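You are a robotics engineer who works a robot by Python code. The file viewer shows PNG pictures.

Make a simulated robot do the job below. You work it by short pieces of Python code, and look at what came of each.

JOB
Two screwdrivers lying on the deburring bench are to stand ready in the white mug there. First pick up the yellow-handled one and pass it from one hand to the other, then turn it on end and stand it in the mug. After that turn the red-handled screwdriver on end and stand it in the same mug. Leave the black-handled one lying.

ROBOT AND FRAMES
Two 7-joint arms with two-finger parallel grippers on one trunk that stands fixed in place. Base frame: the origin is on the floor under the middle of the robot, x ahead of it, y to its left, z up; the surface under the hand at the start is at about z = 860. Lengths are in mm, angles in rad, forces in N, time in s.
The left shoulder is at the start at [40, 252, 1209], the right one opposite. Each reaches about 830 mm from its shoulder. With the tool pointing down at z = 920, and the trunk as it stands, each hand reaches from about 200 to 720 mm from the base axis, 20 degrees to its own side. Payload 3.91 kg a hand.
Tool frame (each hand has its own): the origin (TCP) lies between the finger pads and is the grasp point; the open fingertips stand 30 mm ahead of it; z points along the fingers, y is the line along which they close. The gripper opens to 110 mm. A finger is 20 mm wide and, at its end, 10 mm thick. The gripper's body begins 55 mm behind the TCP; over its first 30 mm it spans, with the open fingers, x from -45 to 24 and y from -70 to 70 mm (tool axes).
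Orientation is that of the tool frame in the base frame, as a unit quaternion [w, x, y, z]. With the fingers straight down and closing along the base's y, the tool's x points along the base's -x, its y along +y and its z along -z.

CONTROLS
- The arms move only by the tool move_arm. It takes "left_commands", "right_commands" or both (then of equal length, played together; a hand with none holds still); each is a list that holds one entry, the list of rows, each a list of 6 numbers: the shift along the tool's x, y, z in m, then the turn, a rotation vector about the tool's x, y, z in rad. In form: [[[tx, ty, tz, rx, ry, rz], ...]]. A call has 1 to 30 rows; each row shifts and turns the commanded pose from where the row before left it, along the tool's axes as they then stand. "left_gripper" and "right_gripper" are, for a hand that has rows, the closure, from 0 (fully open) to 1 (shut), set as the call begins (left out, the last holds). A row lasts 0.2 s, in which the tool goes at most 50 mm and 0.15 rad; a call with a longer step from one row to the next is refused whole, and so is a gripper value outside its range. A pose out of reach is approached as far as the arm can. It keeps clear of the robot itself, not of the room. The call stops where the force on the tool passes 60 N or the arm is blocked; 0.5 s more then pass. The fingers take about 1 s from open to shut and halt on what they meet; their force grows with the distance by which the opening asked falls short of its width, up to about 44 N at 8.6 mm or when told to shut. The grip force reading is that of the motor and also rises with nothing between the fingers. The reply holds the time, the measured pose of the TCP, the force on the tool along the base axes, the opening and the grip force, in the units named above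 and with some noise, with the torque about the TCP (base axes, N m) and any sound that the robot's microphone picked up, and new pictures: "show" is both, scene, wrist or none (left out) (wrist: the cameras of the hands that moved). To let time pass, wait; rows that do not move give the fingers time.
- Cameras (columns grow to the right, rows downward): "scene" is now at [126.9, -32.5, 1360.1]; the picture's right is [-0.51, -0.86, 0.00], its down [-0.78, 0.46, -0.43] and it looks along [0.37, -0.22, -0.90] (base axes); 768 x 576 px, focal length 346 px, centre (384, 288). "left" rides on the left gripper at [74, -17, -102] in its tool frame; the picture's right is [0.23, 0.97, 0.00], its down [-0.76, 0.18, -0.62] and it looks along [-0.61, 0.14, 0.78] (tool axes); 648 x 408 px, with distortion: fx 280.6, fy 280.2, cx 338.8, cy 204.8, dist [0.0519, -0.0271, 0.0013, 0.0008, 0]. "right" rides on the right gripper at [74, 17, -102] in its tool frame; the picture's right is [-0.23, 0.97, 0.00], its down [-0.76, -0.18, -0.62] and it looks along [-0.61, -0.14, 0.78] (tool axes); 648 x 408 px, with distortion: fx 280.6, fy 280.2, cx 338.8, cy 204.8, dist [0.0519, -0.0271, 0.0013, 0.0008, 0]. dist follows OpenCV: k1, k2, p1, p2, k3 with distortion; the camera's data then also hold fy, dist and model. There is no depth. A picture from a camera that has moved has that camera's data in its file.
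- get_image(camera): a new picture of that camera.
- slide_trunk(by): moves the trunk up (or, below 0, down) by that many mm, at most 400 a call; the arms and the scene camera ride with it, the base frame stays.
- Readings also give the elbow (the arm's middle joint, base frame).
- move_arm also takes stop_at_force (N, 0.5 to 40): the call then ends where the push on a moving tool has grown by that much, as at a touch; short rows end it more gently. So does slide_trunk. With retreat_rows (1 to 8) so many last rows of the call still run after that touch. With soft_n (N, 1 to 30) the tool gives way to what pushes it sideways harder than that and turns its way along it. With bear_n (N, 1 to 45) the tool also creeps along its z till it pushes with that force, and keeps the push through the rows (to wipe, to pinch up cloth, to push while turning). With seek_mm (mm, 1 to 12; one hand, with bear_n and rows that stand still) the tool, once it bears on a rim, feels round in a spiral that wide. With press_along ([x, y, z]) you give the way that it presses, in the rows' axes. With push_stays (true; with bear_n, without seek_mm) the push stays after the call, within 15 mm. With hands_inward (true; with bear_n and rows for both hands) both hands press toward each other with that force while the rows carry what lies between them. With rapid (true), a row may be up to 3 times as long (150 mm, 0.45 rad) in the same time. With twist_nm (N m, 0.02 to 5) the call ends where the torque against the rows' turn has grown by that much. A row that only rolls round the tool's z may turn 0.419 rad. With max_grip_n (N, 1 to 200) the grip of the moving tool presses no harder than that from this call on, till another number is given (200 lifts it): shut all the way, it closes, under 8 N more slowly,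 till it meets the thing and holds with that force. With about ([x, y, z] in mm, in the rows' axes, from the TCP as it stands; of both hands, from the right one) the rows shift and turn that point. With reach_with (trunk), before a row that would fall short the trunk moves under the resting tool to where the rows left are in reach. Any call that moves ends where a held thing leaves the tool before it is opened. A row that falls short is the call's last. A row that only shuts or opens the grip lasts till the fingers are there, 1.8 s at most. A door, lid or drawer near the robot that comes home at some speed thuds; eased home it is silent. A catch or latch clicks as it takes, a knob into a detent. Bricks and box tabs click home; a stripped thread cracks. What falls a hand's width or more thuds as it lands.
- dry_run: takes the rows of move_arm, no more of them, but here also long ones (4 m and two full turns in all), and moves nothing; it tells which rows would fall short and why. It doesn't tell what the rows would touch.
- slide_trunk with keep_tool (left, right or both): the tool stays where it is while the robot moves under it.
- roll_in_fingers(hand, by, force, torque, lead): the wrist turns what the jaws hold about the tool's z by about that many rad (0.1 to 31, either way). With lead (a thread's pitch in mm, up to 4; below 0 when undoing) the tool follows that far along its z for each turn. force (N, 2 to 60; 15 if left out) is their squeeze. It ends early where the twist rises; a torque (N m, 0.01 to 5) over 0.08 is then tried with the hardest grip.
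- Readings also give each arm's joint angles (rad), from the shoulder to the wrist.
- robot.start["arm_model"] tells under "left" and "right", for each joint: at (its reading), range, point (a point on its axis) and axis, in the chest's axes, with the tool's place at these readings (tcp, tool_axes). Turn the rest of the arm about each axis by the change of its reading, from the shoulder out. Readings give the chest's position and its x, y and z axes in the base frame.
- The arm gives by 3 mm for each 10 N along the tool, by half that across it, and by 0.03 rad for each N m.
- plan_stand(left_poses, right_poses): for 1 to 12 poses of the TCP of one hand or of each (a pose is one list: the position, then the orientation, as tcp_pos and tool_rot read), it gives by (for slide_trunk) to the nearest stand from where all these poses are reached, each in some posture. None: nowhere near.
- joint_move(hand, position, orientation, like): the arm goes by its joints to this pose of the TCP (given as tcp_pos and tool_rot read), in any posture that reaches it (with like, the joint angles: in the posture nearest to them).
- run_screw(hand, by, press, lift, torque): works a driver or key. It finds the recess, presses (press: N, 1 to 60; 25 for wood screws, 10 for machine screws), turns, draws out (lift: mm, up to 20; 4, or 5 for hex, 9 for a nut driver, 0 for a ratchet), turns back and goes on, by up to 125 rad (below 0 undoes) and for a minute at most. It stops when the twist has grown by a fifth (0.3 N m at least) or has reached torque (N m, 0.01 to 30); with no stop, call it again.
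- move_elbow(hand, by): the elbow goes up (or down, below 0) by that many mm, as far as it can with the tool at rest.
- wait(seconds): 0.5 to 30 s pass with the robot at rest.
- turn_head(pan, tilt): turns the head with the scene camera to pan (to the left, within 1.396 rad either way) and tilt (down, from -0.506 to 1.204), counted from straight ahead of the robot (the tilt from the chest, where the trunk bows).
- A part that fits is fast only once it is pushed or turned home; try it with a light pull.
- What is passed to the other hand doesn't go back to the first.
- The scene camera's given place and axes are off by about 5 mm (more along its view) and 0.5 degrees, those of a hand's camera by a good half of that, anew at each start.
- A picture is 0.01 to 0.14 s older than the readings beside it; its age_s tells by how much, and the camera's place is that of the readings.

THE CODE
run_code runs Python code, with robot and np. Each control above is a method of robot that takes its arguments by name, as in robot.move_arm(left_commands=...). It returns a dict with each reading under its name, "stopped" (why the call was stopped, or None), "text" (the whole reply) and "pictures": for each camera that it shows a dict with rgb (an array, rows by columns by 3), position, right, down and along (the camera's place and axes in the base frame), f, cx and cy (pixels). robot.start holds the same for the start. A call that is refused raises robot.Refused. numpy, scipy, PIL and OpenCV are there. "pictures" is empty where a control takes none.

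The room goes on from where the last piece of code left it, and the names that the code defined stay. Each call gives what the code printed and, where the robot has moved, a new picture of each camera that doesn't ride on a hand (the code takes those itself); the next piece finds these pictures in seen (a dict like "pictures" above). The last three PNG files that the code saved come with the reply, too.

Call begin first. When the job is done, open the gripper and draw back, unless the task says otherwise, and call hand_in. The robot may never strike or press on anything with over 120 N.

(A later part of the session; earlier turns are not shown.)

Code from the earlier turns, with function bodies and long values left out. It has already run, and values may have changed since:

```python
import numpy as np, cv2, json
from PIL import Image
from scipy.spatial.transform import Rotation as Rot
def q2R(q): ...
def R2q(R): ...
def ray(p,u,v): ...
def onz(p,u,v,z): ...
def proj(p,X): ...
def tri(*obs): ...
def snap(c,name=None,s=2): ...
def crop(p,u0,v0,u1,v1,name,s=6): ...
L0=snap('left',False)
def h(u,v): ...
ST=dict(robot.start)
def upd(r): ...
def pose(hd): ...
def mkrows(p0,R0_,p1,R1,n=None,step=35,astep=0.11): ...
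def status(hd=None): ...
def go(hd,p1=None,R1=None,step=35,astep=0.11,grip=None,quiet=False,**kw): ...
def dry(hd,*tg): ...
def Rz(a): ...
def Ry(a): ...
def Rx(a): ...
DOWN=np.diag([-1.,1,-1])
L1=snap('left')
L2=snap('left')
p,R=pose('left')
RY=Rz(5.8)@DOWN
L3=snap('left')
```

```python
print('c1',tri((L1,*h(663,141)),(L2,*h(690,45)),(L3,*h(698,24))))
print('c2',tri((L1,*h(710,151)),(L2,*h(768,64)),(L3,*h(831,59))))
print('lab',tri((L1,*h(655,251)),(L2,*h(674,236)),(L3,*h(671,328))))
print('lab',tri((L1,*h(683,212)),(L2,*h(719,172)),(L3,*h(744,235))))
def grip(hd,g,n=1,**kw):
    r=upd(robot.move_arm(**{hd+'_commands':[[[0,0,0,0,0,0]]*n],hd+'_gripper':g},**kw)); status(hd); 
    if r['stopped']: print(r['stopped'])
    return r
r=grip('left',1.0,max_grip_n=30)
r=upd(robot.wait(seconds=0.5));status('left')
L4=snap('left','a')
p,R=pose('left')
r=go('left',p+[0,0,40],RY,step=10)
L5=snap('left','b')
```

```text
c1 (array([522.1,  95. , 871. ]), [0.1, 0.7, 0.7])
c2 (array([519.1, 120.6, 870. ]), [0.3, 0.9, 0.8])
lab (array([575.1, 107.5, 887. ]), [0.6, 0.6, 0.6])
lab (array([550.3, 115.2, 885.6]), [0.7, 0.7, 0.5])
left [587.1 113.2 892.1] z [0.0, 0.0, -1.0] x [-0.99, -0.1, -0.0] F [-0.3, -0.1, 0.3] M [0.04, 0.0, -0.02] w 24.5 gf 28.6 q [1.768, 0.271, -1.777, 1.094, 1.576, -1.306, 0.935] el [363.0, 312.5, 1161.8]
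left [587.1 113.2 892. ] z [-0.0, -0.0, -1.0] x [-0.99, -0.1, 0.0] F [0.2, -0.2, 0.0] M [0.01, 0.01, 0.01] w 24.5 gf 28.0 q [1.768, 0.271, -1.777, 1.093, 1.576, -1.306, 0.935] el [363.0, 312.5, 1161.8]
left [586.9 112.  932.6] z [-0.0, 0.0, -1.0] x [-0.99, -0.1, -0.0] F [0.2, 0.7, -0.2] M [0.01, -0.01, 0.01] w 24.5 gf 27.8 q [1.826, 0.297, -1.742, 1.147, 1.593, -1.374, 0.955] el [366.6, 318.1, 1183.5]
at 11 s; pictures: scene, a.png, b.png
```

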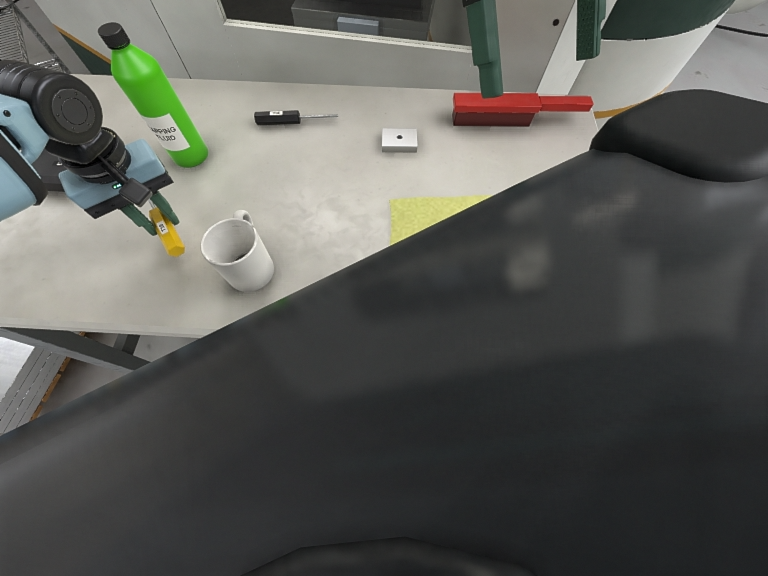

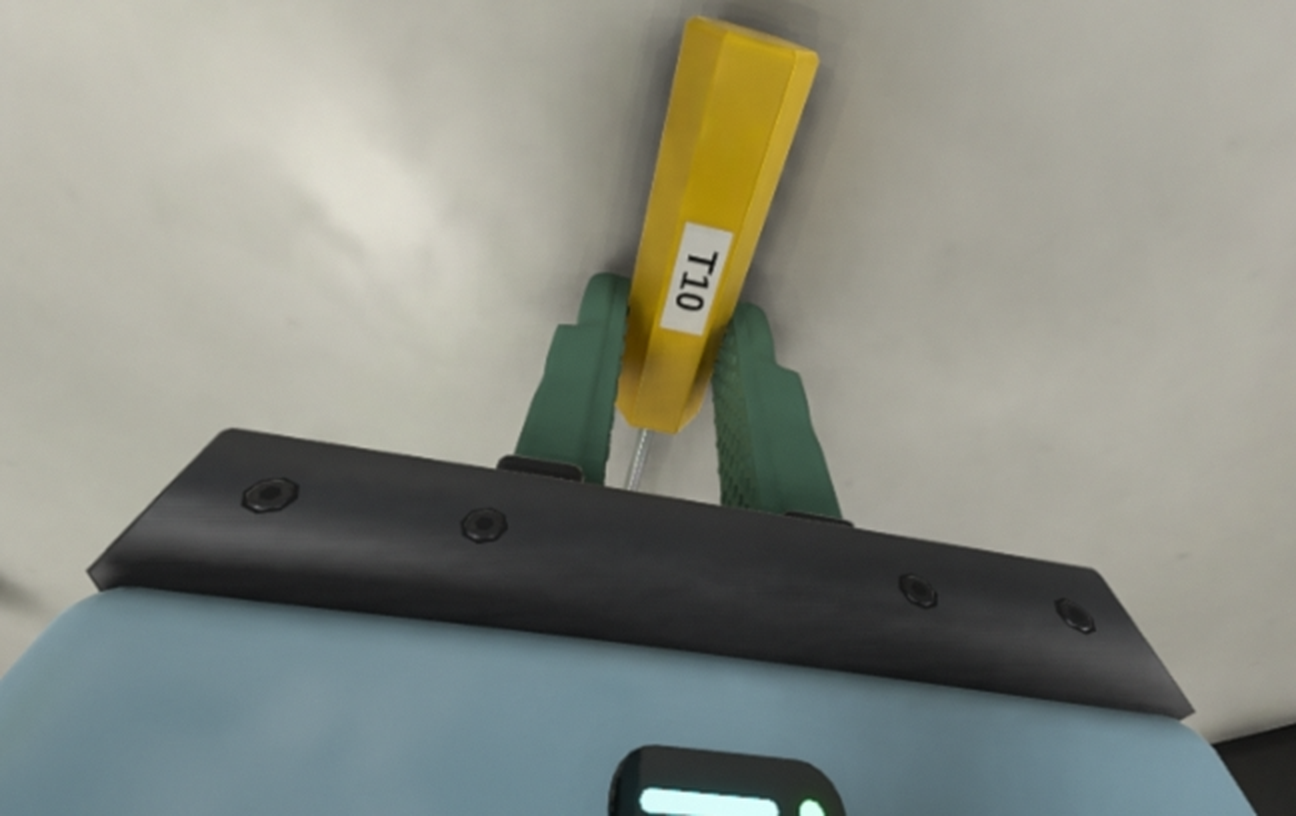

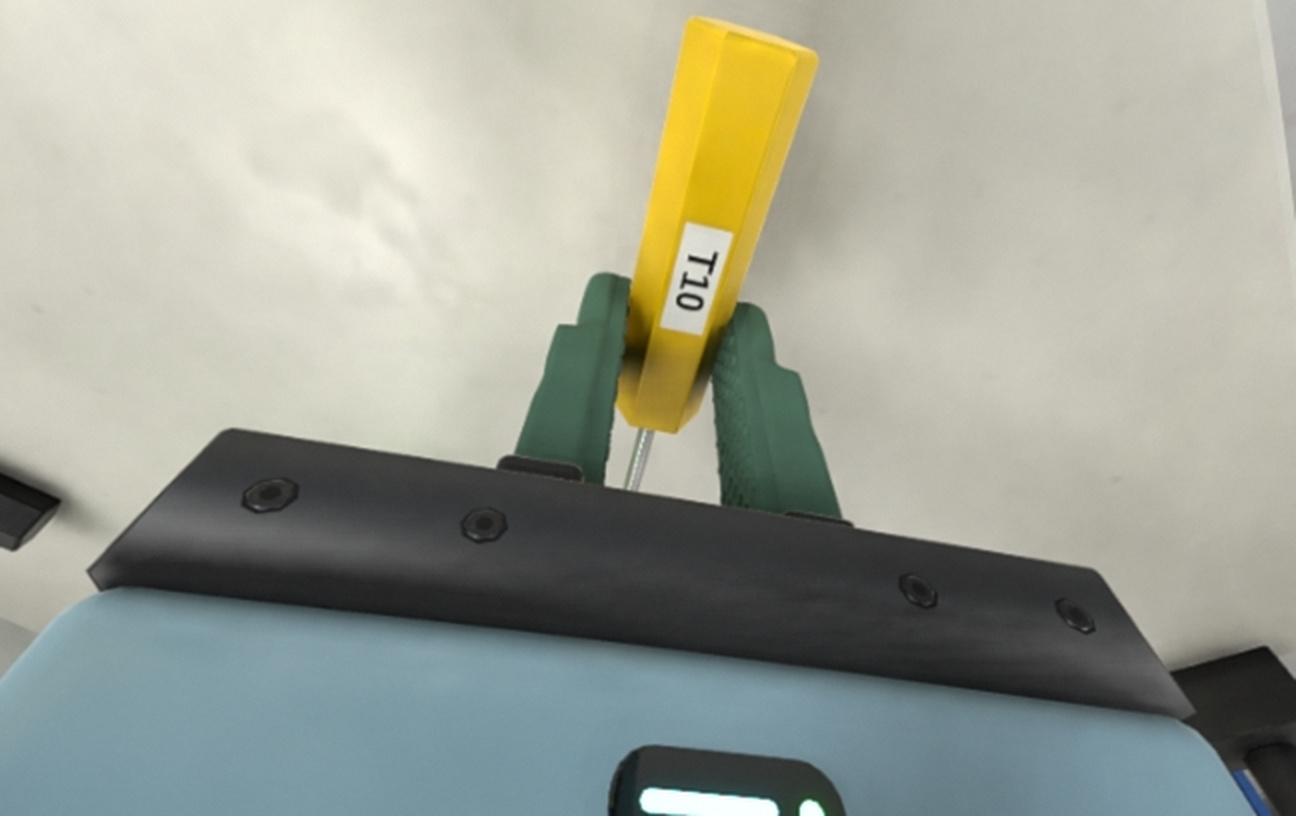

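```python
phi=60
PL=np.array([490,-30,1100.]);RL=Rz(phi)@DOWN
dry('left',([570,112,1100],RY),(PL,RL))
butt=PL+RL@np.array([67,0,20.5]);ax=-RL[:,0]
for roll in (0,30,-30):
    RR=Rz(phi)@Ry(-90)@DOWN@Rz(roll)
    print(roll,butt,RR[:,2],RR[:,0]*10)
    Rm=Rz(phi)@Ry(18)@DOWN@Rz(0)
    dry('right',(butt-ax*90,RR),(butt+ax*10,RR),([461,10,1160],Rz(phi)@DOWN),([481,57,1015],Rm))
```

```text
every row is in reach
0 [ 456.5  -88.  1079.5] [ 0.5  0.9 -0. ] [ -0.  -0. -10.]
right hand would fall short: row 13, 14, 15, 16, 17, 18, 19, 20, 21 (row 13: joint 2, 5 at its end (1 is at the shoulder); short by 13.0 mm and 0.14 rad; the last pose is in reach with the trunk moved by -50.0 mm; with reach_with the robot looks for a place from which the rows are in reach)
30 [ 456.5  -88.  1079.5] [ 0.5  0.9 -0. ] [-4.3  2.5 -8.7]
right hand would fall short: row 7, 8, 9, 10, 11, 15, 16, 17, 18, 19, 20, 21 (row 7: joint 1, 5 at its end (1 is at the shoulder); short by 23.0 mm and 0.244 rad; the last pose is in reach with the trunk moved by -50.0 mm; with reach_with the robot looks for a place from which the rows are in reach)
-30 [ 456.5  -88.  1079.5] [ 0.5  0.9 -0. ] [ 4.3 -2.5 -8.7]
right hand would fall short: row 7, 15, 16, 17, 18, 19, 20, 21 (row 7: joint 1 at its end (1 is at the shoulder); short by 23.0 mm and 0.297 rad; the last pose is in reach with the trunk moved by -50.0 mm; with reach_with the robot looks for a place from which the rows are in reach)
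at 11 s; pictures: scene
```

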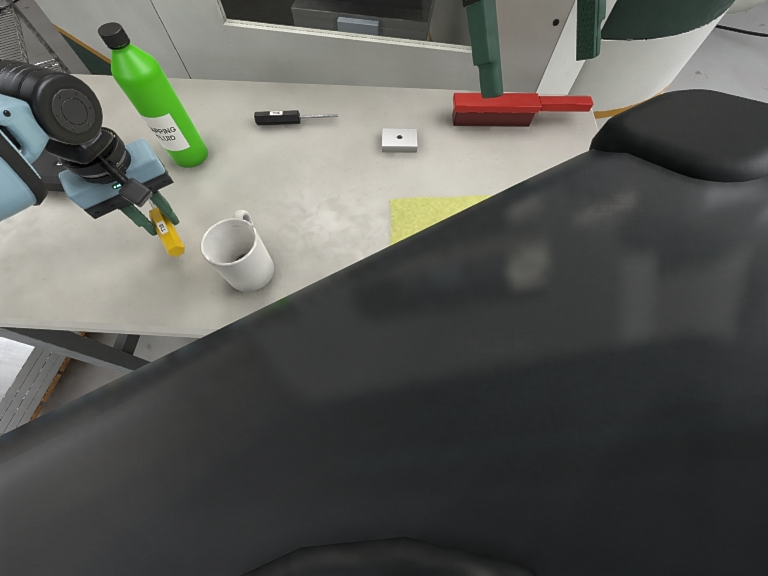

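```python
from scipy.optimize import least_squares
AM=robot.start['arm_model']
def fk(hd,q,pts=False):
    m=AM[hd];R=np.eye(3);t=np.zeros(3);P=[]
    for i in range(7):
        a=np.array(m['axis'][i]);c=np.array(m['point'][i])
        P.append(R@c+t)
        Ri=Rot.from_rotvec(a/np.linalg.norm(a)*(q[i]-m['at'][i])).as_matrix()
        t=R@(c-Ri@c)+t;R=R@Ri
    C=np.array(ST['chest axes']).T;c0=np.array(ST['chest position'])
    p=C@(R@np.array(m['tcp'])+t)+c0;Rt=C@R@np.array(m['tool_axes']).T
    if pts:return p,Rt,np.array([C@x+c0 for x in P])
    return p,Rt
print(fk('right',ST['right_joint angles'],True),pose('right'))
def ik(hd,p,R,q0,wm=0.02):
    rg=np.array(AM[hd]['range']);mid=rg.mean(1);hw=(rg[:,1]-rg[:,0])/2
    def f(q):
        pp,RR=fk(hd,q)
        return np.r_[(pp-p)/100,Rot.from_matrix(RR.T@R).as_rotvec()*2,wm*((q-mid)/hw)**3,0.002*(q-q0)]
    s=least_squares(f,np.clip(q0,rg[:,0]+1e-3,rg[:,1]-1e-3),bounds=(rg[:,0],rg[:,1]),max_nfev=60)
    q=s.x;pp,RR,P=fk(hd,q,True)
    return q,np.linalg.norm(pp-p),np.min(np.r_[q-rg[:,0],rg[:,1]-q]),P[3]
q0=np.array(ST['right_joint angles'])
def show(n,res): print(n,np.round(res[0],2).tolist(),'err',round(res[1],1),'marg',round(res[2],2),'el',res[3])
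for phi in (45,60,90):
  for pitch in (90,60):
    RR=Rz(phi)@Ry(-pitch)@DOWN
    show(('ho',phi,pitch),ik('right',np.array([460,-90,1080.]),RR,q0))
for yaw in (-30,0,30,60,90):
    show(('mug',yaw),ik('right',np.array([461,22,1015.]),Rz(yaw)@DOWN,q0))
    show(('mug hi',yaw),ik('right',np.array([461,22,1130.]),Rz(yaw)@DOWN,q0))
```

```text
(array([ 348.1, -328.9, 1179.8]), array([[-0.8,  0. , -0.6],
       [-0. ,  1. ,  0. ],
       [ 0.6,  0. , -0.8]]), array([[  39.7, -181.5, 1209. ],
       [  39.7, -251.5, 1209. ],
       [  78.1, -324.3, 1265.6],
       [ 195.3, -482.2, 1394.1],
       [ 291.1, -445.8, 1386. ],
       [ 457. , -329.5, 1335.5],
       [ 425.5, -329.3, 1290.5]])) (array([ 348.6, -329.3, 1179.3]), array([[-0.8,  0. , -0.6],
       [-0. ,  1. ,  0. ],
       [ 0.6,  0. , -0.8]]))
('ho', 45, 90) [-0.94, 2.38, 0.71, 2.31, 2.3, 0.93, -0.76] err 0.0 marg 0.19 el [ 288.  -467.8 1265.9]
('ho', 45, 60) [-0.78, 2.33, 0.91, 2.33, 0.33, -0.55, 1.56] err 0.0 marg 0.19 el [ 268.  -476.4 1303.9]
('ho', 60, 90) [-0.9, 2.33, 0.68, 2.18, 1.82, 0.7, -0.33] err 0.0 marg 0.24 el [ 275.3 -480.4 1270.4]
('ho', 60, 60) [-0.53, 2.49, 0.55, 2.22, 2.36, 0.22, -0.49] err 0.0 marg 0.07 el [ 262.2 -440.1 1372.1]
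('ho', 90, 90) [-1.15, 2.18, 1.28, 1.97, 2.86, -0.49, -1.46] err 20.0 marg 0.0 el [ 254.  -507.6 1222. ]
('ho', 90, 60) [-1.04, 2.27, 1.2, 1.9, 2.62, -0.6, -1.21] err 0.0 marg 0.11 el [ 272.1 -488.6 1247.3]
('mug', -30) [-1.15, 2.57, 1.43, 1.97, 1.58, -1.13, 1.91] err 78.7 marg 0.0 el [ 334.  -407.8 1234.6]
('mug hi', -30) [-1.01, 2.57, 1.57, 1.93, 1.77, -1.27, 1.89] err 77.0 marg 0.0 el [ 326.5 -407.6 1280. ]
('mug', 0) [-1.15, 2.57, 1.43, 1.97, 1.58, -1.13, 1.39] err 78.7 marg 0.0 el [ 334.  -407.8 1234.6]
('mug hi', 0) [-1.01, 2.57, 1.57, 1.93, 1.77, -1.27, 1.37] err 77.1 marg 0.0 el [ 326.5 -407.6 1280. ]
('mug', 30) [-1.15, 2.57, 1.43, 1.97, 1.58, -1.13, 0.87] err 78.7 marg 0.0 el [ 334.  -407.8 1234.6]
('mug hi', 30) [-1.01, 2.57, 1.57, 1.93, 1.77, -1.27, 0.84] err 77.1 marg 0.0 el [ 326.5 -407.6 1280. ]
('mug', 60) [-1.15, 2.57, 1.43, 1.97, 1.58, -1.13, 0.34] err 78.7 marg 0.0 el [ 334.  -407.8 1234.6]
('mug hi', 60) [-1.01, 2.57, 1.57, 1.93, 1.77, -1.27, 0.32] err 77.1 marg 0.0 el [ 326.5 -407.6 1280. ]
('mug', 90) [-1.15, 2.57, 1.43, 1.97, 1.58, -1.13, -0.18] err 78.7 marg 0.0 el [ 334.  -407.8 1234.6]
('mug hi', 90) [-1.01, 2.57, 1.57, 1.93, 1.77, -1.27, -0.2] err 77.1 marg 0.0 el [ 326.5 -407.6 1280. ]
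at 11 s; pictures: none, as the robot has not moved
```

```python
def allik(hd,p,R,n=25):
    rg=np.array(AM[hd]['range']);out=[]
    rs=np.random.RandomState(0)
    for i in range(n):
        res=ik(hd,np.array(p,float),R,rs.uniform(rg[:,0],rg[:,1]))
        if res[1]<1 and not any(np.abs(res[0]-o[0]).max()<0.5 for o in out): out.append(res)
    return sorted(out,key=lambda r:-r[2])
for n,p,R in [('here',[400,-330,1180],DOWN),('ho',[460,-90,1080],Rz(60)@Ry(-90)@DOWN),('mug',[461,22,1015],Rz(30)@DOWN),('red',[250,-460,890],Rz(-23)@Ry(35)@DOWN),('red0',[250,-460,890],Rz(-23)@DOWN),('red180',[250,-460,890],Rz(157)@Ry(-35)@DOWN)]:
    for res in allik('right',p,R,12)[:5]: show(n,res)
```

```text
here [-0.18, 2.15, 0.74, 1.98, 2.09, -1.51, 0.74] err 0.0 marg 0.41 el [ 155.4 -518.2 1373.9]
here [2.32, 1.13, -1.59, 1.98, -1.25, 1.84, -2.25] err 0.0 marg 0.17 el [ 192.9 -540.  1279.3]
ho [1.18, 1.0, -1.18, 2.18, -0.05, -0.06, 1.19] err 0.0 marg 0.33 el [ 201.8 -516.4 1085.7]
ho [1.13, 0.99, -1.12, 2.18, 0.5, -0.07, 0.62] err 0.0 marg 0.33 el [ 198. -514. 1076.]
ho [0.71, 0.74, -0.57, 2.18, 1.33, -0.42, -0.39] err 0.0 marg 0.33 el [ 160.5 -463.1  980.3]
ho [1.11, 0.98, -1.1, 2.18, -2.52, 0.07, -2.64] err 0.0 marg 0.33 el [ 196.9 -513.3 1073.2]
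mug [2.0, 0.15, -1.72, 1.54, -1.46, 1.44, -2.29] err 0.0 marg 0.55 el [ 371.8 -271.2 1241. ]
mug [1.95, 0.15, -1.66, 1.54, 1.64, -1.49, 0.85] err 0.0 marg 0.52 el [ 372.7 -272.9 1227.3]
red [-0.51, 1.86, 0.12, 1.86, 2.03, -1.3, 0.6] err 0.0 marg 0.64 el [ 132.6 -569.3 1254. ]
red [1.09, 1.5, -1.24, 1.86, -1.34, 1.6, -2.44] err 0.0 marg 0.41 el [  83.2 -581.4 1178.5]
red [0.98, 1.5, -1.12, 1.86, 1.79, -1.61, 0.71] err 0.0 marg 0.4 el [  81.9 -581.4 1176.1]
red [1.87, -0.14, 2.07, 1.86, 1.12, 1.3, 2.01] err 0.0 marg 0.26 el [ 372.7 -230.7 1189.9]
red [1.85, -0.15, 2.05, 1.86, -2.0, -1.32, -1.14] err 0.0 marg 0.25 el [ 372.1 -227.4 1183.7]
red0 [-0.61, 1.17, 0.63, 2.28, -1.97, 1.47, -2.3] err 0.0 marg 0.24 el [ -37.2 -564.8 1121.7]
red0 [0.36, 1.88, -0.76, 2.28, -1.81, 0.83, -2.07] err 0.0 marg 0.24 el [  57.7 -574.6 1292.4]
red0 [0.06, 2.03, -0.58, 2.28, 1.36, -0.64, 1.13] err 0.0 marg 0.23 el [  98.5 -557.1 1330.7]
red0 [2.01, -0.17, 2.14, 2.28, -1.28, -1.08, -1.75] err 0.0 marg 0.23 el [ 371.6 -220.6 1232.2]
red0 [1.79, -0.28, 1.96, 2.28, 1.92, 1.32, 1.48] err 0.1 marg 0.12 el [ 364.8 -186.9 1166.7]
red180 [-0.49, 1.96, 0.02, 1.86, -1.02, 1.2, 0.54] err 0.0 marg 0.6 el [ 152.7 -558.8 1276.1]
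red180 [1.03, 1.5, -1.18, 1.86, -1.35, 1.6, 0.71] err 0.0 marg 0.41 el [  82.5 -581.4 1177.3]
red180 [0.95, 1.5, -1.09, 1.86, 1.79, -1.61, -2.43] err 0.0 marg 0.4 el [  81.5 -581.4 1175.5]
red180 [1.82, -0.17, 2.01, 1.86, -1.97, -1.36, 1.99] err 0.0 marg 0.23 el [ 370.7 -222.4 1173.5]
at 11 s; pictures: none, as the robot has not moved
```

```python
phi=60;tilt=20
PL=np.array([500,-40,1090.]);RL=Rz(phi)@Ry(tilt)@DOWN
butt=PL+RL@np.array([67,0,20.5]);ax=-RL[:,0]
print(butt,ax*10,PL+RL@np.array([-99,0,20.5]))
show('L',ik('left',PL,RL,np.array(ST['left_joint angles'])))
dry('left',([570,112,1100],RY),(PL,RL))
for roll in (30,-30):
    RR=Rz(phi)@Ry(-90+tilt)@DOWN@Rz(roll)
    q=np.array([1.5,0.9,-1.4,2.1,1.7,-0.8,0.8])
    for n,p,R in [('pre',butt-ax*80,RR),('ho',butt+ax*10,RR),('mid',[460,-60,1140],Rz(phi)@Ry(-35)@DOWN@Rz(roll)),('hi',[461,22,1150],Rz(phi)@DOWN@Rz(roll)),('in',[481,57,1015],Rz(phi)@Ry(18)@DOWN@Rz(roll))]:
        res=ik('right',np.array(p,float),R,q,wm=0.005);q=res[0];show((roll,n),res)
```

```text
[ 465.  -100.6 1093.7] [ 4.7  8.1 -3.4] [ 543.    34.5 1036.9]
L [1.98, 0.17, -1.52, 1.28, 1.92, -1.46, 2.16] err 0.0 marg 0.54 el [ 371.5  277.9 1239.8]
every row is in reach
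(30, 'pre') [1.44, 1.3, -1.15, 2.34, 1.55, -0.42, 0.43] err 0.0 marg 0.18 el [ 150.  -564.4 1168.7]
(30, 'ho') [1.33, 0.97, -1.1, 2.2, 1.16, -0.53, 0.7] err 0.0 marg 0.31 el [ 226.1 -510.4 1109.5]
(30, 'mid') [1.87, 0.68, -1.27, 2.03, 1.5, -1.25, 0.85] err 0.0 marg 0.48 el [ 317.  -438.  1212.2]
(30, 'hi') [2.2, 0.14, -1.58, 1.45, 1.87, -1.64, 0.8] err 0.0 marg 0.37 el [ 357.7 -267.3 1310.7]
(30, 'in') [1.98, -0.19, -1.78, 0.99, 1.81, -1.75, 0.63] err 0.0 marg 0.21 el [ 360.1 -159.3 1232. ]
(-30, 'pre') [1.44, 1.3, -1.16, 2.34, 1.55, -0.42, -0.61] err 0.0 marg 0.18 el [ 150.  -564.4 1169.2]
(-30, 'ho') [1.34, 0.97, -1.11, 2.2, 1.15, -0.53, -0.35] err 0.0 marg 0.31 el [ 226.2 -510.6 1110.1]
(-30, 'mid') [1.87, 0.68, -1.27, 2.03, 1.5, -1.25, -0.2] err 0.0 marg 0.48 el [ 316.9 -438.1 1212.5]
(-30, 'hi') [2.2, 0.14, -1.58, 1.45, 1.87, -1.64, -0.25] err 0.0 marg 0.37 el [ 357.6 -267.3 1310.7]
(-30, 'in') [1.98, -0.19, -1.78, 0.99, 1.81, -1.75, -0.42] err 0.0 marg 0.21 el [ 360.1 -159.3 1232. ]
at 11 s; pictures: scene
```

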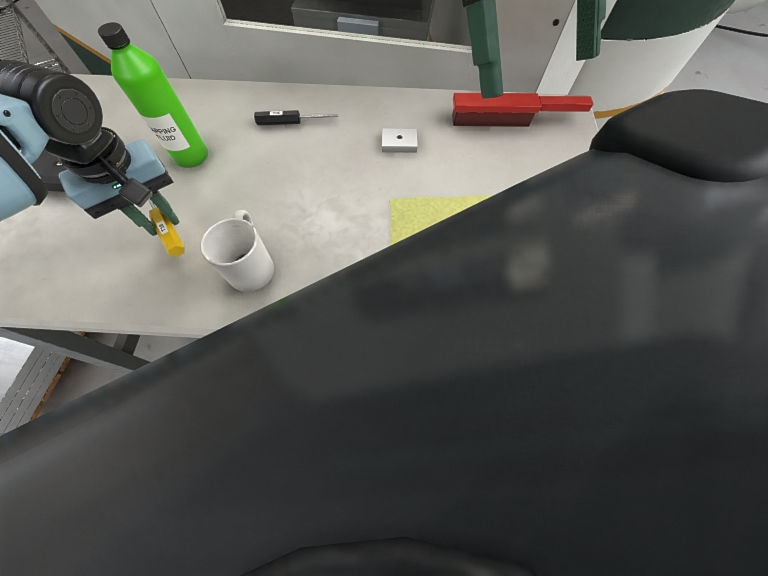

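```python
Pt=np.array([430,-270,1130.]);Rt=Rz(45)@Ry(-45)@DOWN
res=ik('right',Pt,Rt,np.array([1.5,1.1,-1.3,2.1,1.7,-0.8,0.4]),wm=0.005);show('t',res)
qa=np.array(ST['right_joint angles']);qb=res[0];lo=9999
for s in np.linspace(0,1,9):
    p,R,P=fk('right',qa+s*(qb-qa),True);print(p,R[:,2],P[3]);lo=min(lo,p[2])
if lo>1050:
    r=upd(robot.joint_move(hand='right',position=Pt.tolist(),orientation=R2q(Rt),like=qb.tolist()));print(r['stopped']);status()
```

```text
t [1.62, 1.41, -1.08, 2.29, 1.61, -0.98, 0.1] err 0.0 marg 0.23 el [ 118.8 -576.1 1201.8]
[ 348.1 -328.9 1179.8] [-0.6  0.  -0.8] [ 195.3 -482.2 1394.1]
[ 342.4 -380.4 1177.6] [-0.4  0.1 -0.9] [ 139.  -511.3 1394.3]
[ 336.3 -419.2 1166. ] [-0.2  0.1 -1. ] [  90.1 -536.4 1376.3]
[ 335.8 -440.4 1146.5] [-0.1  0.2 -1. ] [  54.4 -556.6 1344.5]
[ 345.4 -441.4 1124.7] [ 0.1  0.2 -1. ] [  35.7 -571.6 1304.8]
[ 365.1 -421.8 1108. ] [ 0.2  0.3 -0.9] [  35.3 -581.  1264.4]
[ 390.7 -383.7 1102.3] [ 0.3  0.3 -0.9] [  51.9 -584.8 1230.1]
[ 414.8 -331.2 1110.3] [ 0.4  0.4 -0.8] [  81.6 -583.  1207.9]
[ 430. -270. 1130.] [ 0.5  0.5 -0.7] [ 118.8 -576.1 1201.8]
None
left [587.1 111.7 932.7] z [0.0, -0.0, -1.0] x [-0.99, -0.1, -0.0] F [0.3, 0.4, -0.8] M [0.02, -0.02, -0.01] w 24.5 gf 28.6 q [1.824, 0.298, -1.742, 1.148, 1.592, -1.37, 0.956] el [366.6, 318.1, 1183.5]
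right [ 430.6 -269.4 1130.1] z [0.5, 0.5, -0.71] x [-0.5, -0.5, -0.7] F [-0.5, -0.1, -0.4] M [0.0, 0.02, -0.04] w 109.9 gf 0.1 q [1.532, 1.4, -0.986, 2.283, 1.606, -1.007, 0.108] el [120.2, -573.9, 1195.1]
at 15 s; pictures: scene
```

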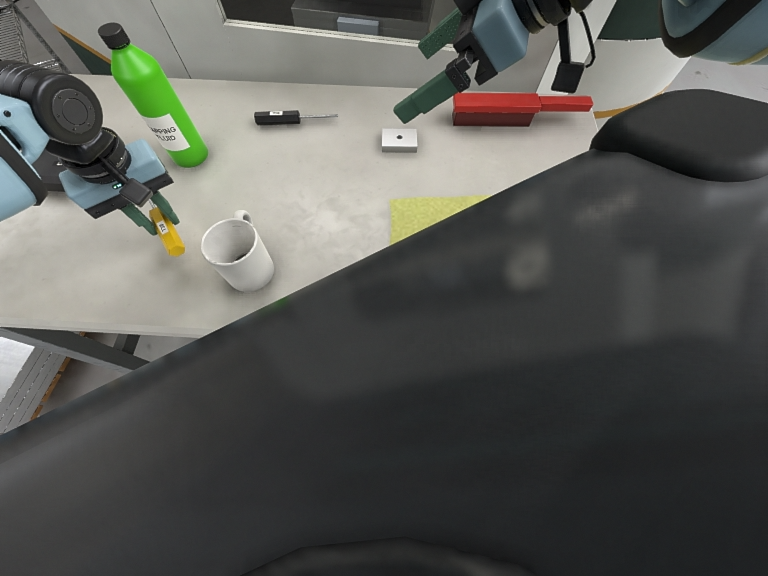

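```python
go('left',[570,112,1100],RY,step=25)
go('left',PL,RL,step=25,astep=0.09)
p,R=pose('left')
butt=p+R@np.array([67,0,20.5]);ax=-R[:,0]
RR=Rz(phi)@Ry(-90+tilt)@DOWN@Rz(-30)
dry('right',(butt-ax*75,RR))
go('right',butt-ax*75,RR,step=25,astep=0.09,grip=0.45)
R2=snap('right');L6=snap('left')
```

```text
left [ 566.6  115.2 1101.2] z [0.0, -0.0, -1.0] x [-0.99, -0.1, -0.0] F [0.2, -0.7, -0.5] M [0.02, -0.01, -0.02] w 24.5 gf 28.5 q [2.082, 0.36, -1.639, 1.278, 1.744, -1.621, 1.019] el [358.4, 339.7, 1269.3]
  ERR 4.8 0.003 es: [1.531, 1.403, -0.984, 2.288, 1.6, -1.005, 0.108]
right_elbow: [119.6, -575.8, 1193.6]
left joints allow a turn about the tool's z of: [4.014, -1.92]
the left wrist leant on something, up to 16 N
trunk travel left (down, up): [-465.0, 50.0]
chest position: [20.7, 0.9, 1215.4]
chest axes: [[0.9498, -0.0001, -0.3127], [0.0, 1.0, -0.0003], [0.3127, 0.0003, 0.9498]]
head pan, tilt: [-0.529, 1.127]
left [ 502.1  -39.9 1090.5] z [-0.17, -0.29, -0.94] x [-0.47, -0.82, 0.34] F [-0.2, -0.7, -0.7] M [0.01, 0.01, -0.01] w 24.5 gf 28.3 q [2.009, 0.162, -1.581, 1.264, 1.979, -1.428, 2.142] el [371.9, 275.7, 1249.8]
every row is in reach
right [ 431.7 -162.1 1119.8] z [0.47, 0.82, -0.34] x [0.29, -0.5, -0.82] F [0.3, 0.3, -0.1] M [-0.01, 0.02, 0.02] w 60.5 gf 0.0 q [1.395, 1.276, -1.108, 2.33, 1.517, -0.428, -0.585] el [155.3, -562.7, 1161.4]
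at 22 s; pictures: scene, right.png, left.png
```

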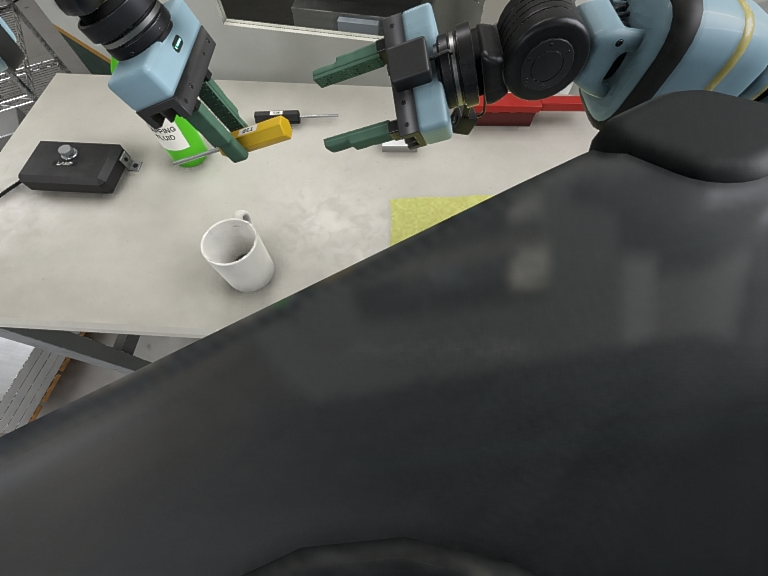

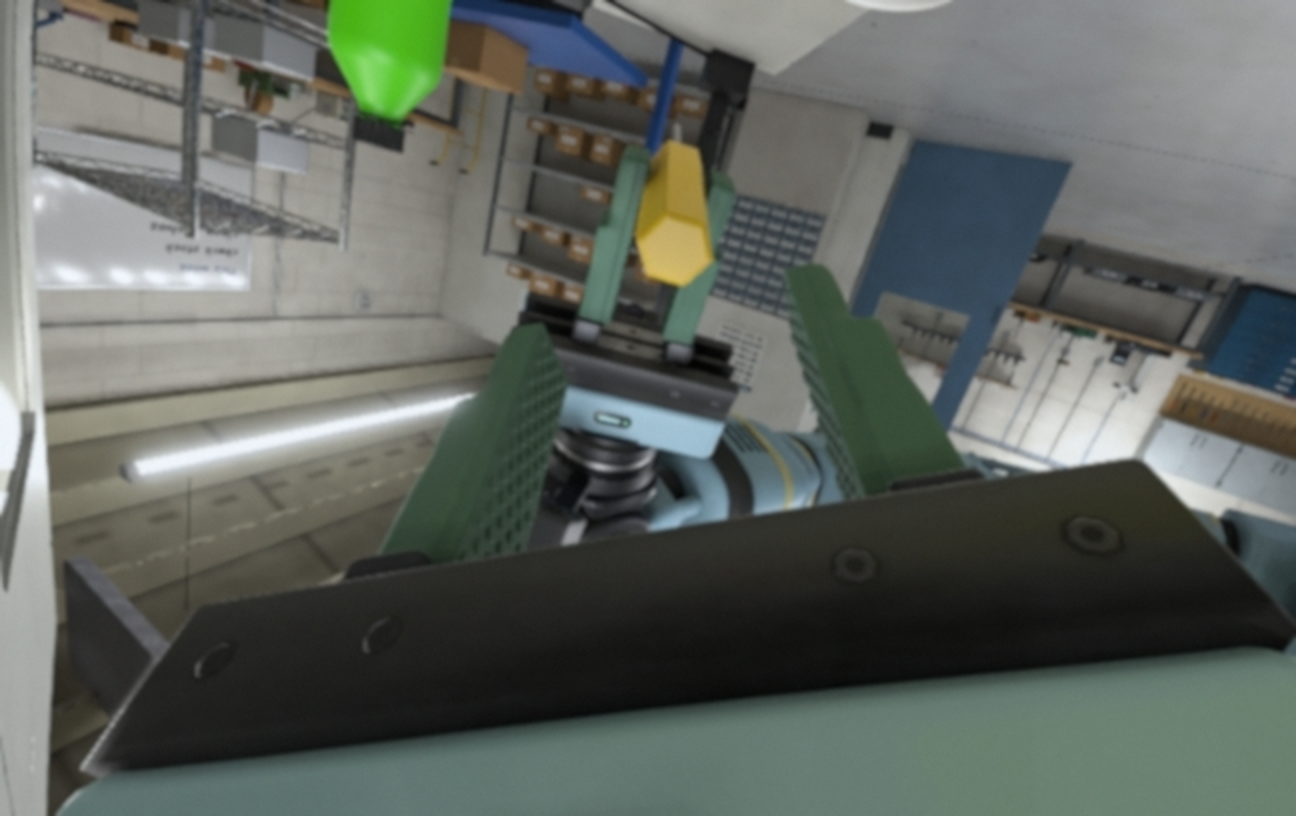

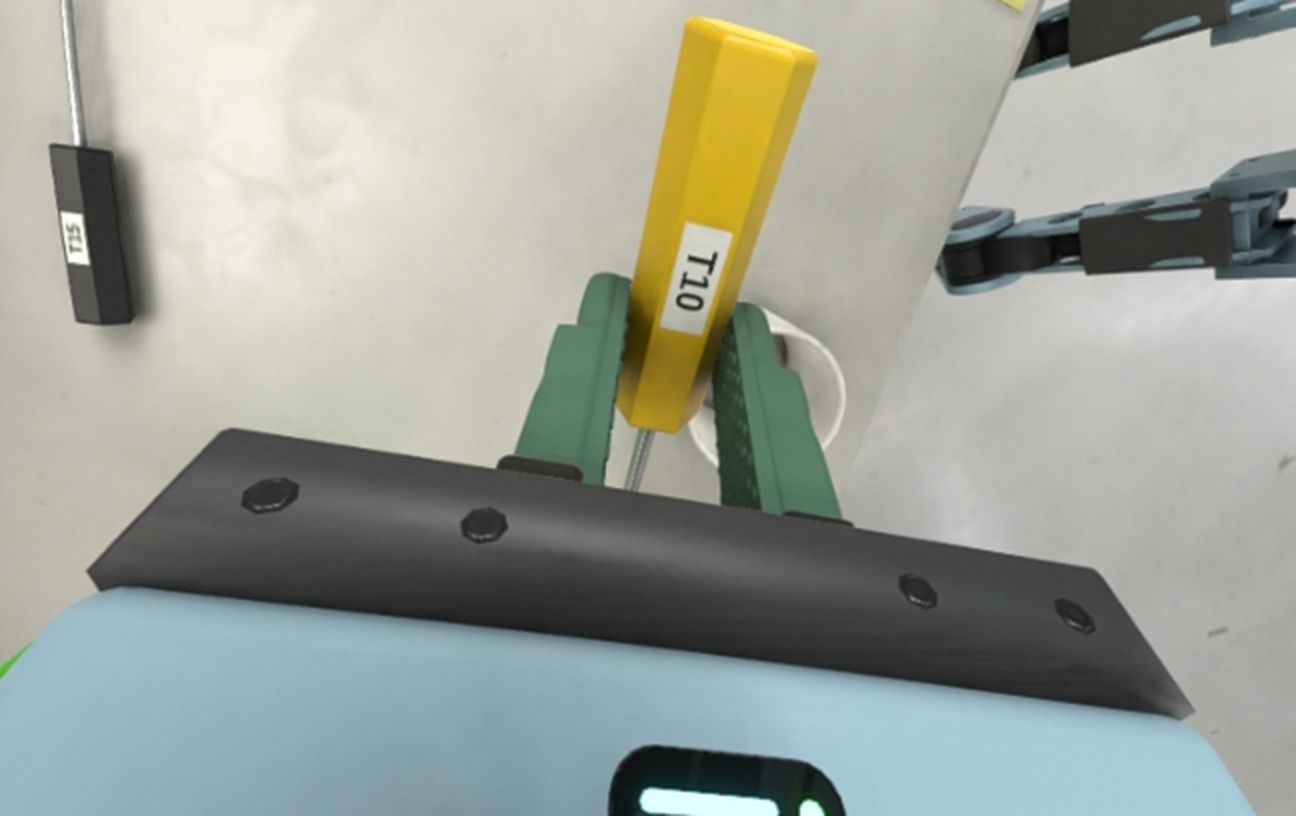

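```python
r=upd(robot.turn_head(pan=0.25,tilt=0.15));S1=r['pictures']['scene']
Image.fromarray(S1['rgb']).resize((1536,1152),Image.LANCZOS).save('a.png')
r=upd(robot.turn_head(pan=-0.45,tilt=0.15));S2=r['pictures']['scene']
Image.fromarray(S2['rgb']).resize((1536,1152),Image.LANCZOS).save('b.png')
print(r['text'])
print(fk('left',[2.082, 0.36, -1.639, 1.278, 1.744, -1.621, 1.019],True))
```

```text
time_s: 25.5
left_tcp_pos: [502.0, -40.0, 1090.6]
left_tool_rot: [-0.15, -0.493, 0.853, -0.085]
left_contact_force: [-0.8, -0.8, 0.1]
left_moment: [0.02, -0.02, -0.02]
left_grip_width: 24.5
left_grip_force: 28.7
left_joint angles: [2.018, 0.162, -1.578, 1.269, 1.977, -1.431, 2.143]
left_elbow: [372.0, 274.4, 1251.7]
right_tcp_pos: [431.7, -162.3, 1119.7]
right_tool_rot: [0.557, -0.575, 0.58, 0.148]
right_contact_force: [0.5, 0.7, 0.1]
right_moment: [-0.01, 0.02, 0.0]
right_grip_width: 60.5
right_grip_force: 0.1
right_joint angles: [1.395, 1.276, -1.108, 2.33, 1.517, -0.428, -0.583]
right_elbow: [155.3, -562.7, 1161.4]
trunk travel left (down, up): [-465.0, 50.0]
chest position: [20.7, 0.5, 1213.3]
chest axes: [[0.9489, 0.0, -0.3155], [0.0, 1.0, 0.0], [0.3155, 0.0, 0.9489]]
head pan, tilt: [-0.452, 0.152]
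(array([ 566. ,  116.2, 1096.5]), array([[-1. , -0.1, -0. ],
       [-0.1,  1. , -0. ],
       [ 0. , -0. , -1. ]]), array([[  39.7,  182.5, 1207. ],
       [  39.7,  252.5, 1207. ],
       [ 131.5,  287.6, 1224.6],
       [ 356.3,  341.7, 1265.9],
       [ 439.3,  282. , 1275.9],
       [ 566.3,  116.5, 1286.4],
       [ 566.2,  116.4, 1231.5]]))
at 25 s; pictures: scene, a.png, b.png
```

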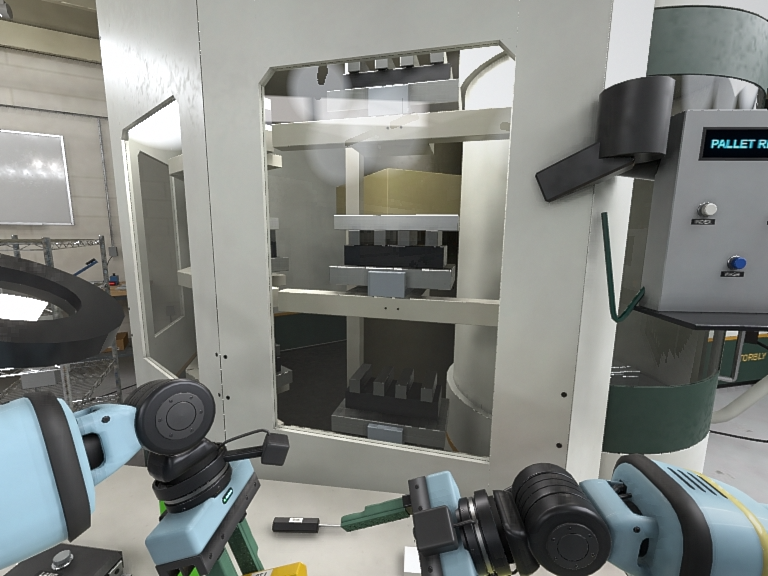

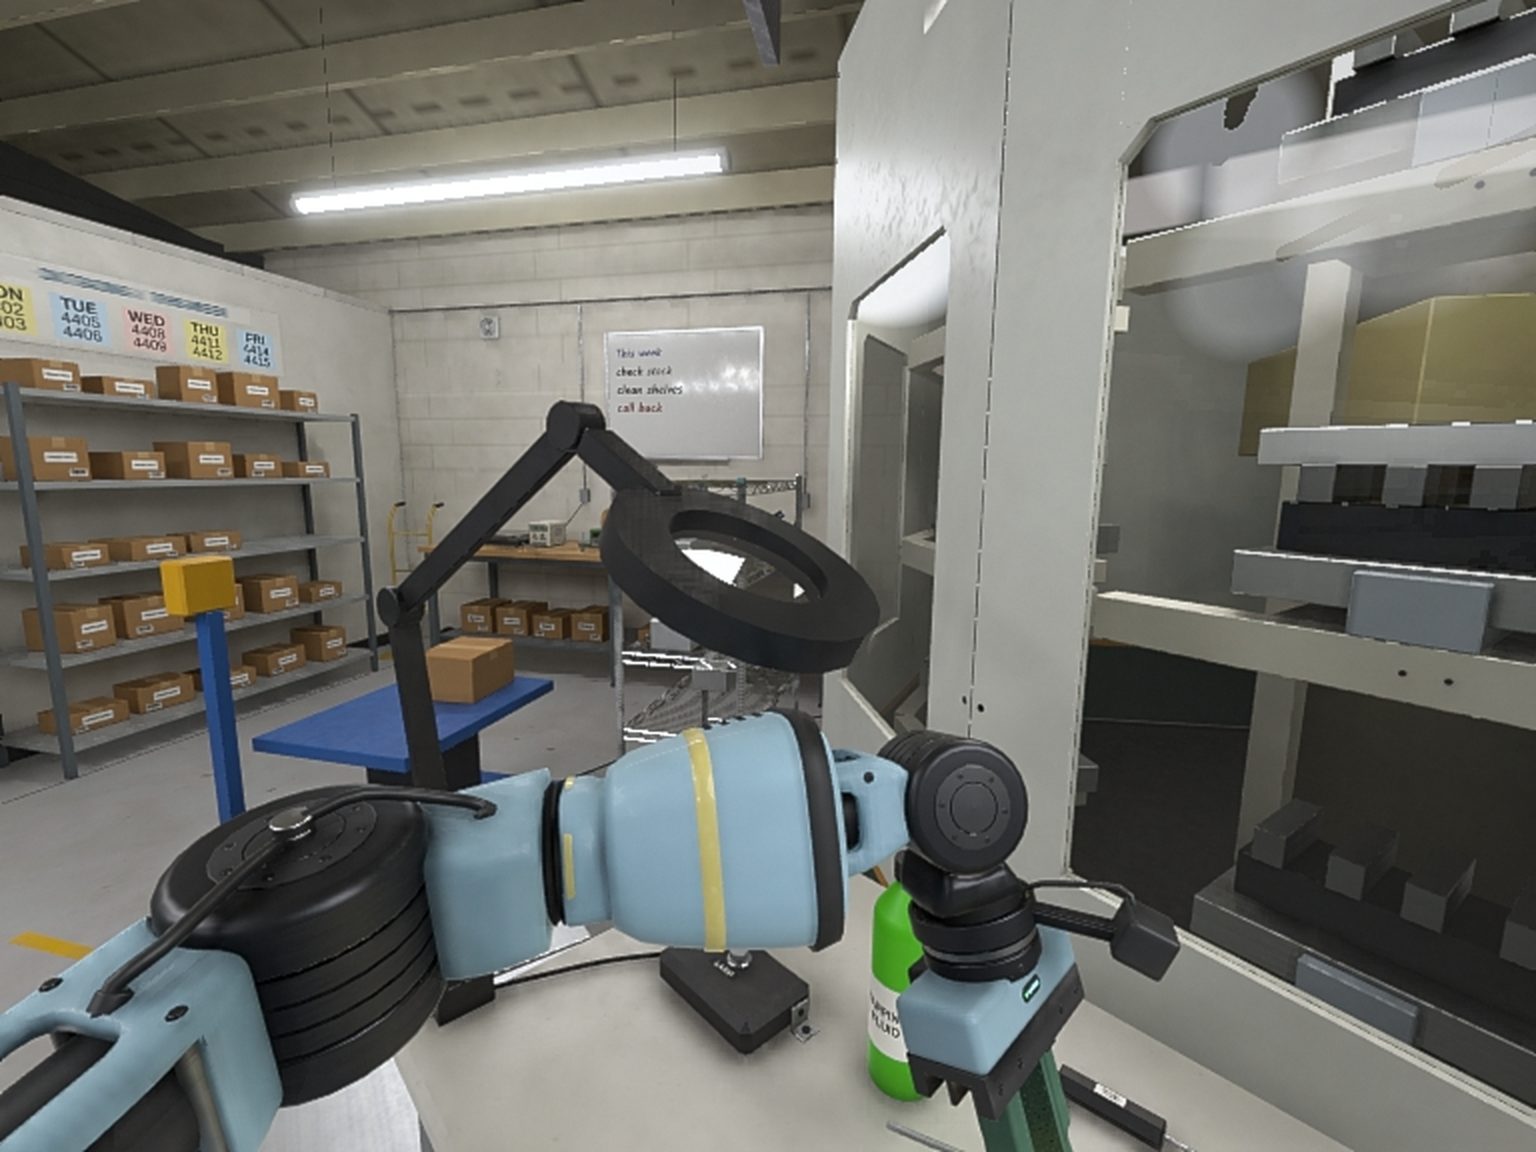

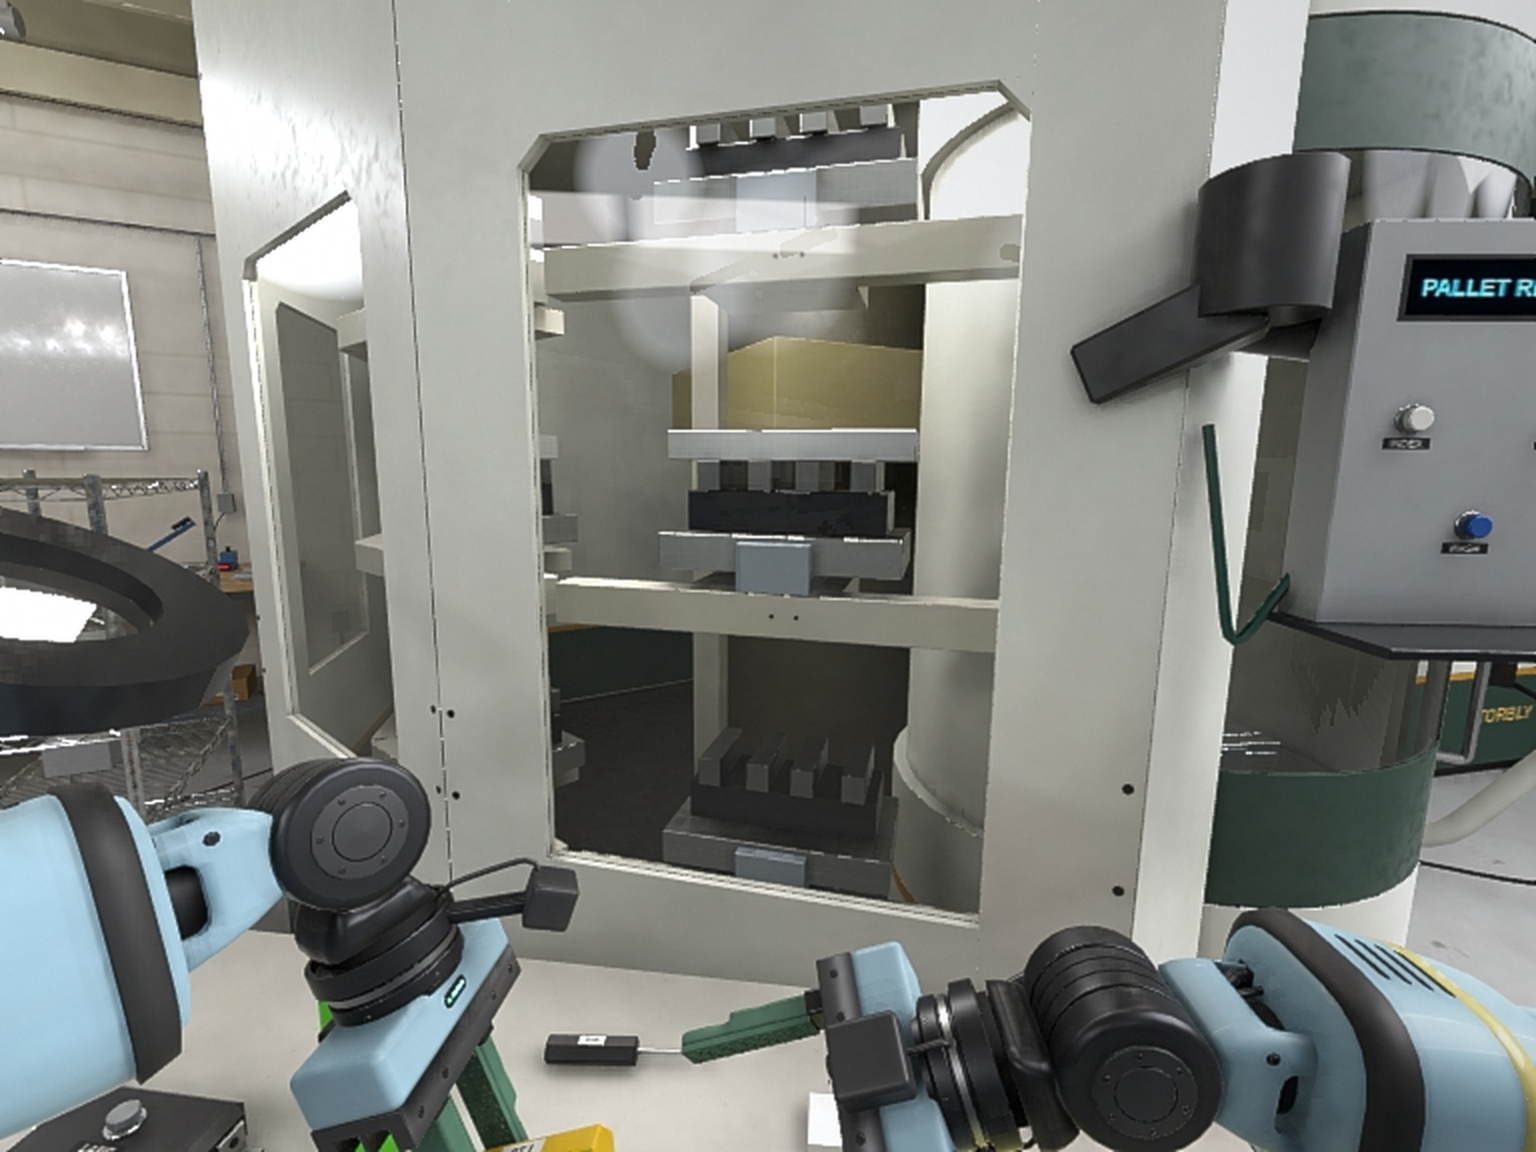

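```python
print({k:v for k,v in S1.items() if k!='rgb'});print({k:v for k,v in S2.items() if k!='rgb'})
print(tri((S1,*h(879,612)),(S2,*h(248,622))))
print(tri((S1,*h(826,590)),(S2,*h(162,612))))
for uv in [(600,540),(879,612),(800,672),(700,645),(740,560),(650,490)]:
    o,d=ray(S1,*h(*uv));print(uv,[(o+d*t).round().tolist() for t in (450,500,550,600,650)])
W=np.array([566.3,116.5,1289]);o=S1['position'];print(np.linalg.norm(W-o),proj(S1,W)*2)
print(fk('left',ST['left_joint angles'],True)[2])
```

```text
{'position': array([ 169.2,   24.8, 1445.8]), 'right': array([ 0.2, -1. ,  0. ]), 'down': array([-0.1, -0. , -1. ]), 'along': array([ 1. ,  0.2, -0.2]), 'f': 346.5, 'cx': 384.0, 'cy': 288.0, 'age_s': 0.053}
{'position': array([ 162.6,  -43.7, 1445.7]), 'right': array([-0.4, -0.9,  0. ]), 'down': array([-0.1,  0.1, -1. ]), 'along': array([ 0.9, -0.4, -0.2]), 'f': 346.5, 'cx': 384.0, 'cy': 288.0, 'age_s': 0.05}
(array([ 723.4,   73.2, 1339.3]), [6.3, 6.3])
(array([ 734.5,  119.4, 1351. ]), [3.6, 3.6])
(600, 540) [[564.0, 236.0, 1403.0], [608.0, 259.0, 1398.0], [652.0, 283.0, 1393.0], [696.0, 306.0, 1388.0], [740.0, 329.0, 1384.0]]
(879, 612) [[608.0, 64.0, 1356.0], [657.0, 69.0, 1347.0], [706.0, 73.0, 1337.0], [755.0, 77.0, 1327.0], [804.0, 82.0, 1317.0]]
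(800, 672) [[592.0, 112.0, 1318.0], [639.0, 122.0, 1304.0], [686.0, 132.0, 1290.0], [733.0, 141.0, 1275.0], [780.0, 151.0, 1261.0]]
(700, 645) [[579.0, 175.0, 1335.0], [624.0, 192.0, 1323.0], [670.0, 209.0, 1310.0], [715.0, 225.0, 1298.0], [761.0, 242.0, 1286.0]]
(740, 560) [[597.0, 153.0, 1389.0], [644.0, 168.0, 1382.0], [692.0, 182.0, 1376.0], [739.0, 196.0, 1370.0], [787.0, 211.0, 1363.0]]
(650, 490) [[580.0, 208.0, 1434.0], [626.0, 228.0, 1432.0], [671.0, 248.0, 1431.0], [717.0, 269.0, 1430.0], [763.0, 289.0, 1428.0]]
436.67326458119686 [[783.8 728.1]]
[[  39.7  182.5 1207. ]
 [  39.7  252.5 1207. ]
 [ 137.5  268.6 1219.4]
 [ 370.4  276.5 1248.7]
 [ 440.6  202.1 1257. ]
 [ 533.5   15.3 1267.3]
 [ 524.1   -0.9 1215.7]]
at 25 s; pictures: none, as the robot has not moved
```

```python
r=upd(robot.turn_head(pan=-0.2,tilt=0.85));S3=r['pictures']['scene']
p,R=pose('left')
butt=p+R@np.array([67,0,20.5]);ax=-R[:,0]
print(proj(R2,[butt,butt+ax*166])*2)
pr,Rr=pose('right')
print('butt in right frame',Rr.T@(butt-pr))
print(proj(R2,[pr+Rr@np.array([sx*10,sy*30.2,30]) for sx in (1,-1) for sy in (1,-1)])*2)
go('right',butt-ax*25,RR,step=10,stop_at_force=5)
R3=snap('right');L7=snap('left');S3=snap('scene',False)
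print(proj(R3,[butt,butt+ax*166])*2)
```

```text
[[680.3 255.9]
 [681.5 132.7]]
butt in right frame [-0.   0.7 75.6]
[[788.  267.8]
 [558.8 316.1]
 [795.6 335.5]
 [583.5 376.5]]
right [ 455.7 -121.4 1102.9] z [0.47, 0.81, -0.34] x [0.28, -0.51, -0.81] F [0.7, -0.3, 0.0] M [0.01, 0.01, -0.01] w 60.5 gf 0.1 q [1.384, 1.091, -1.126, 2.258, 1.274, -0.485, -0.403] el [202.6, -533.0, 1134.7]
[[679.5 328.8]
 [678.4 155.2]]
at 29 s; pictures: scene, right.png, left.png
```

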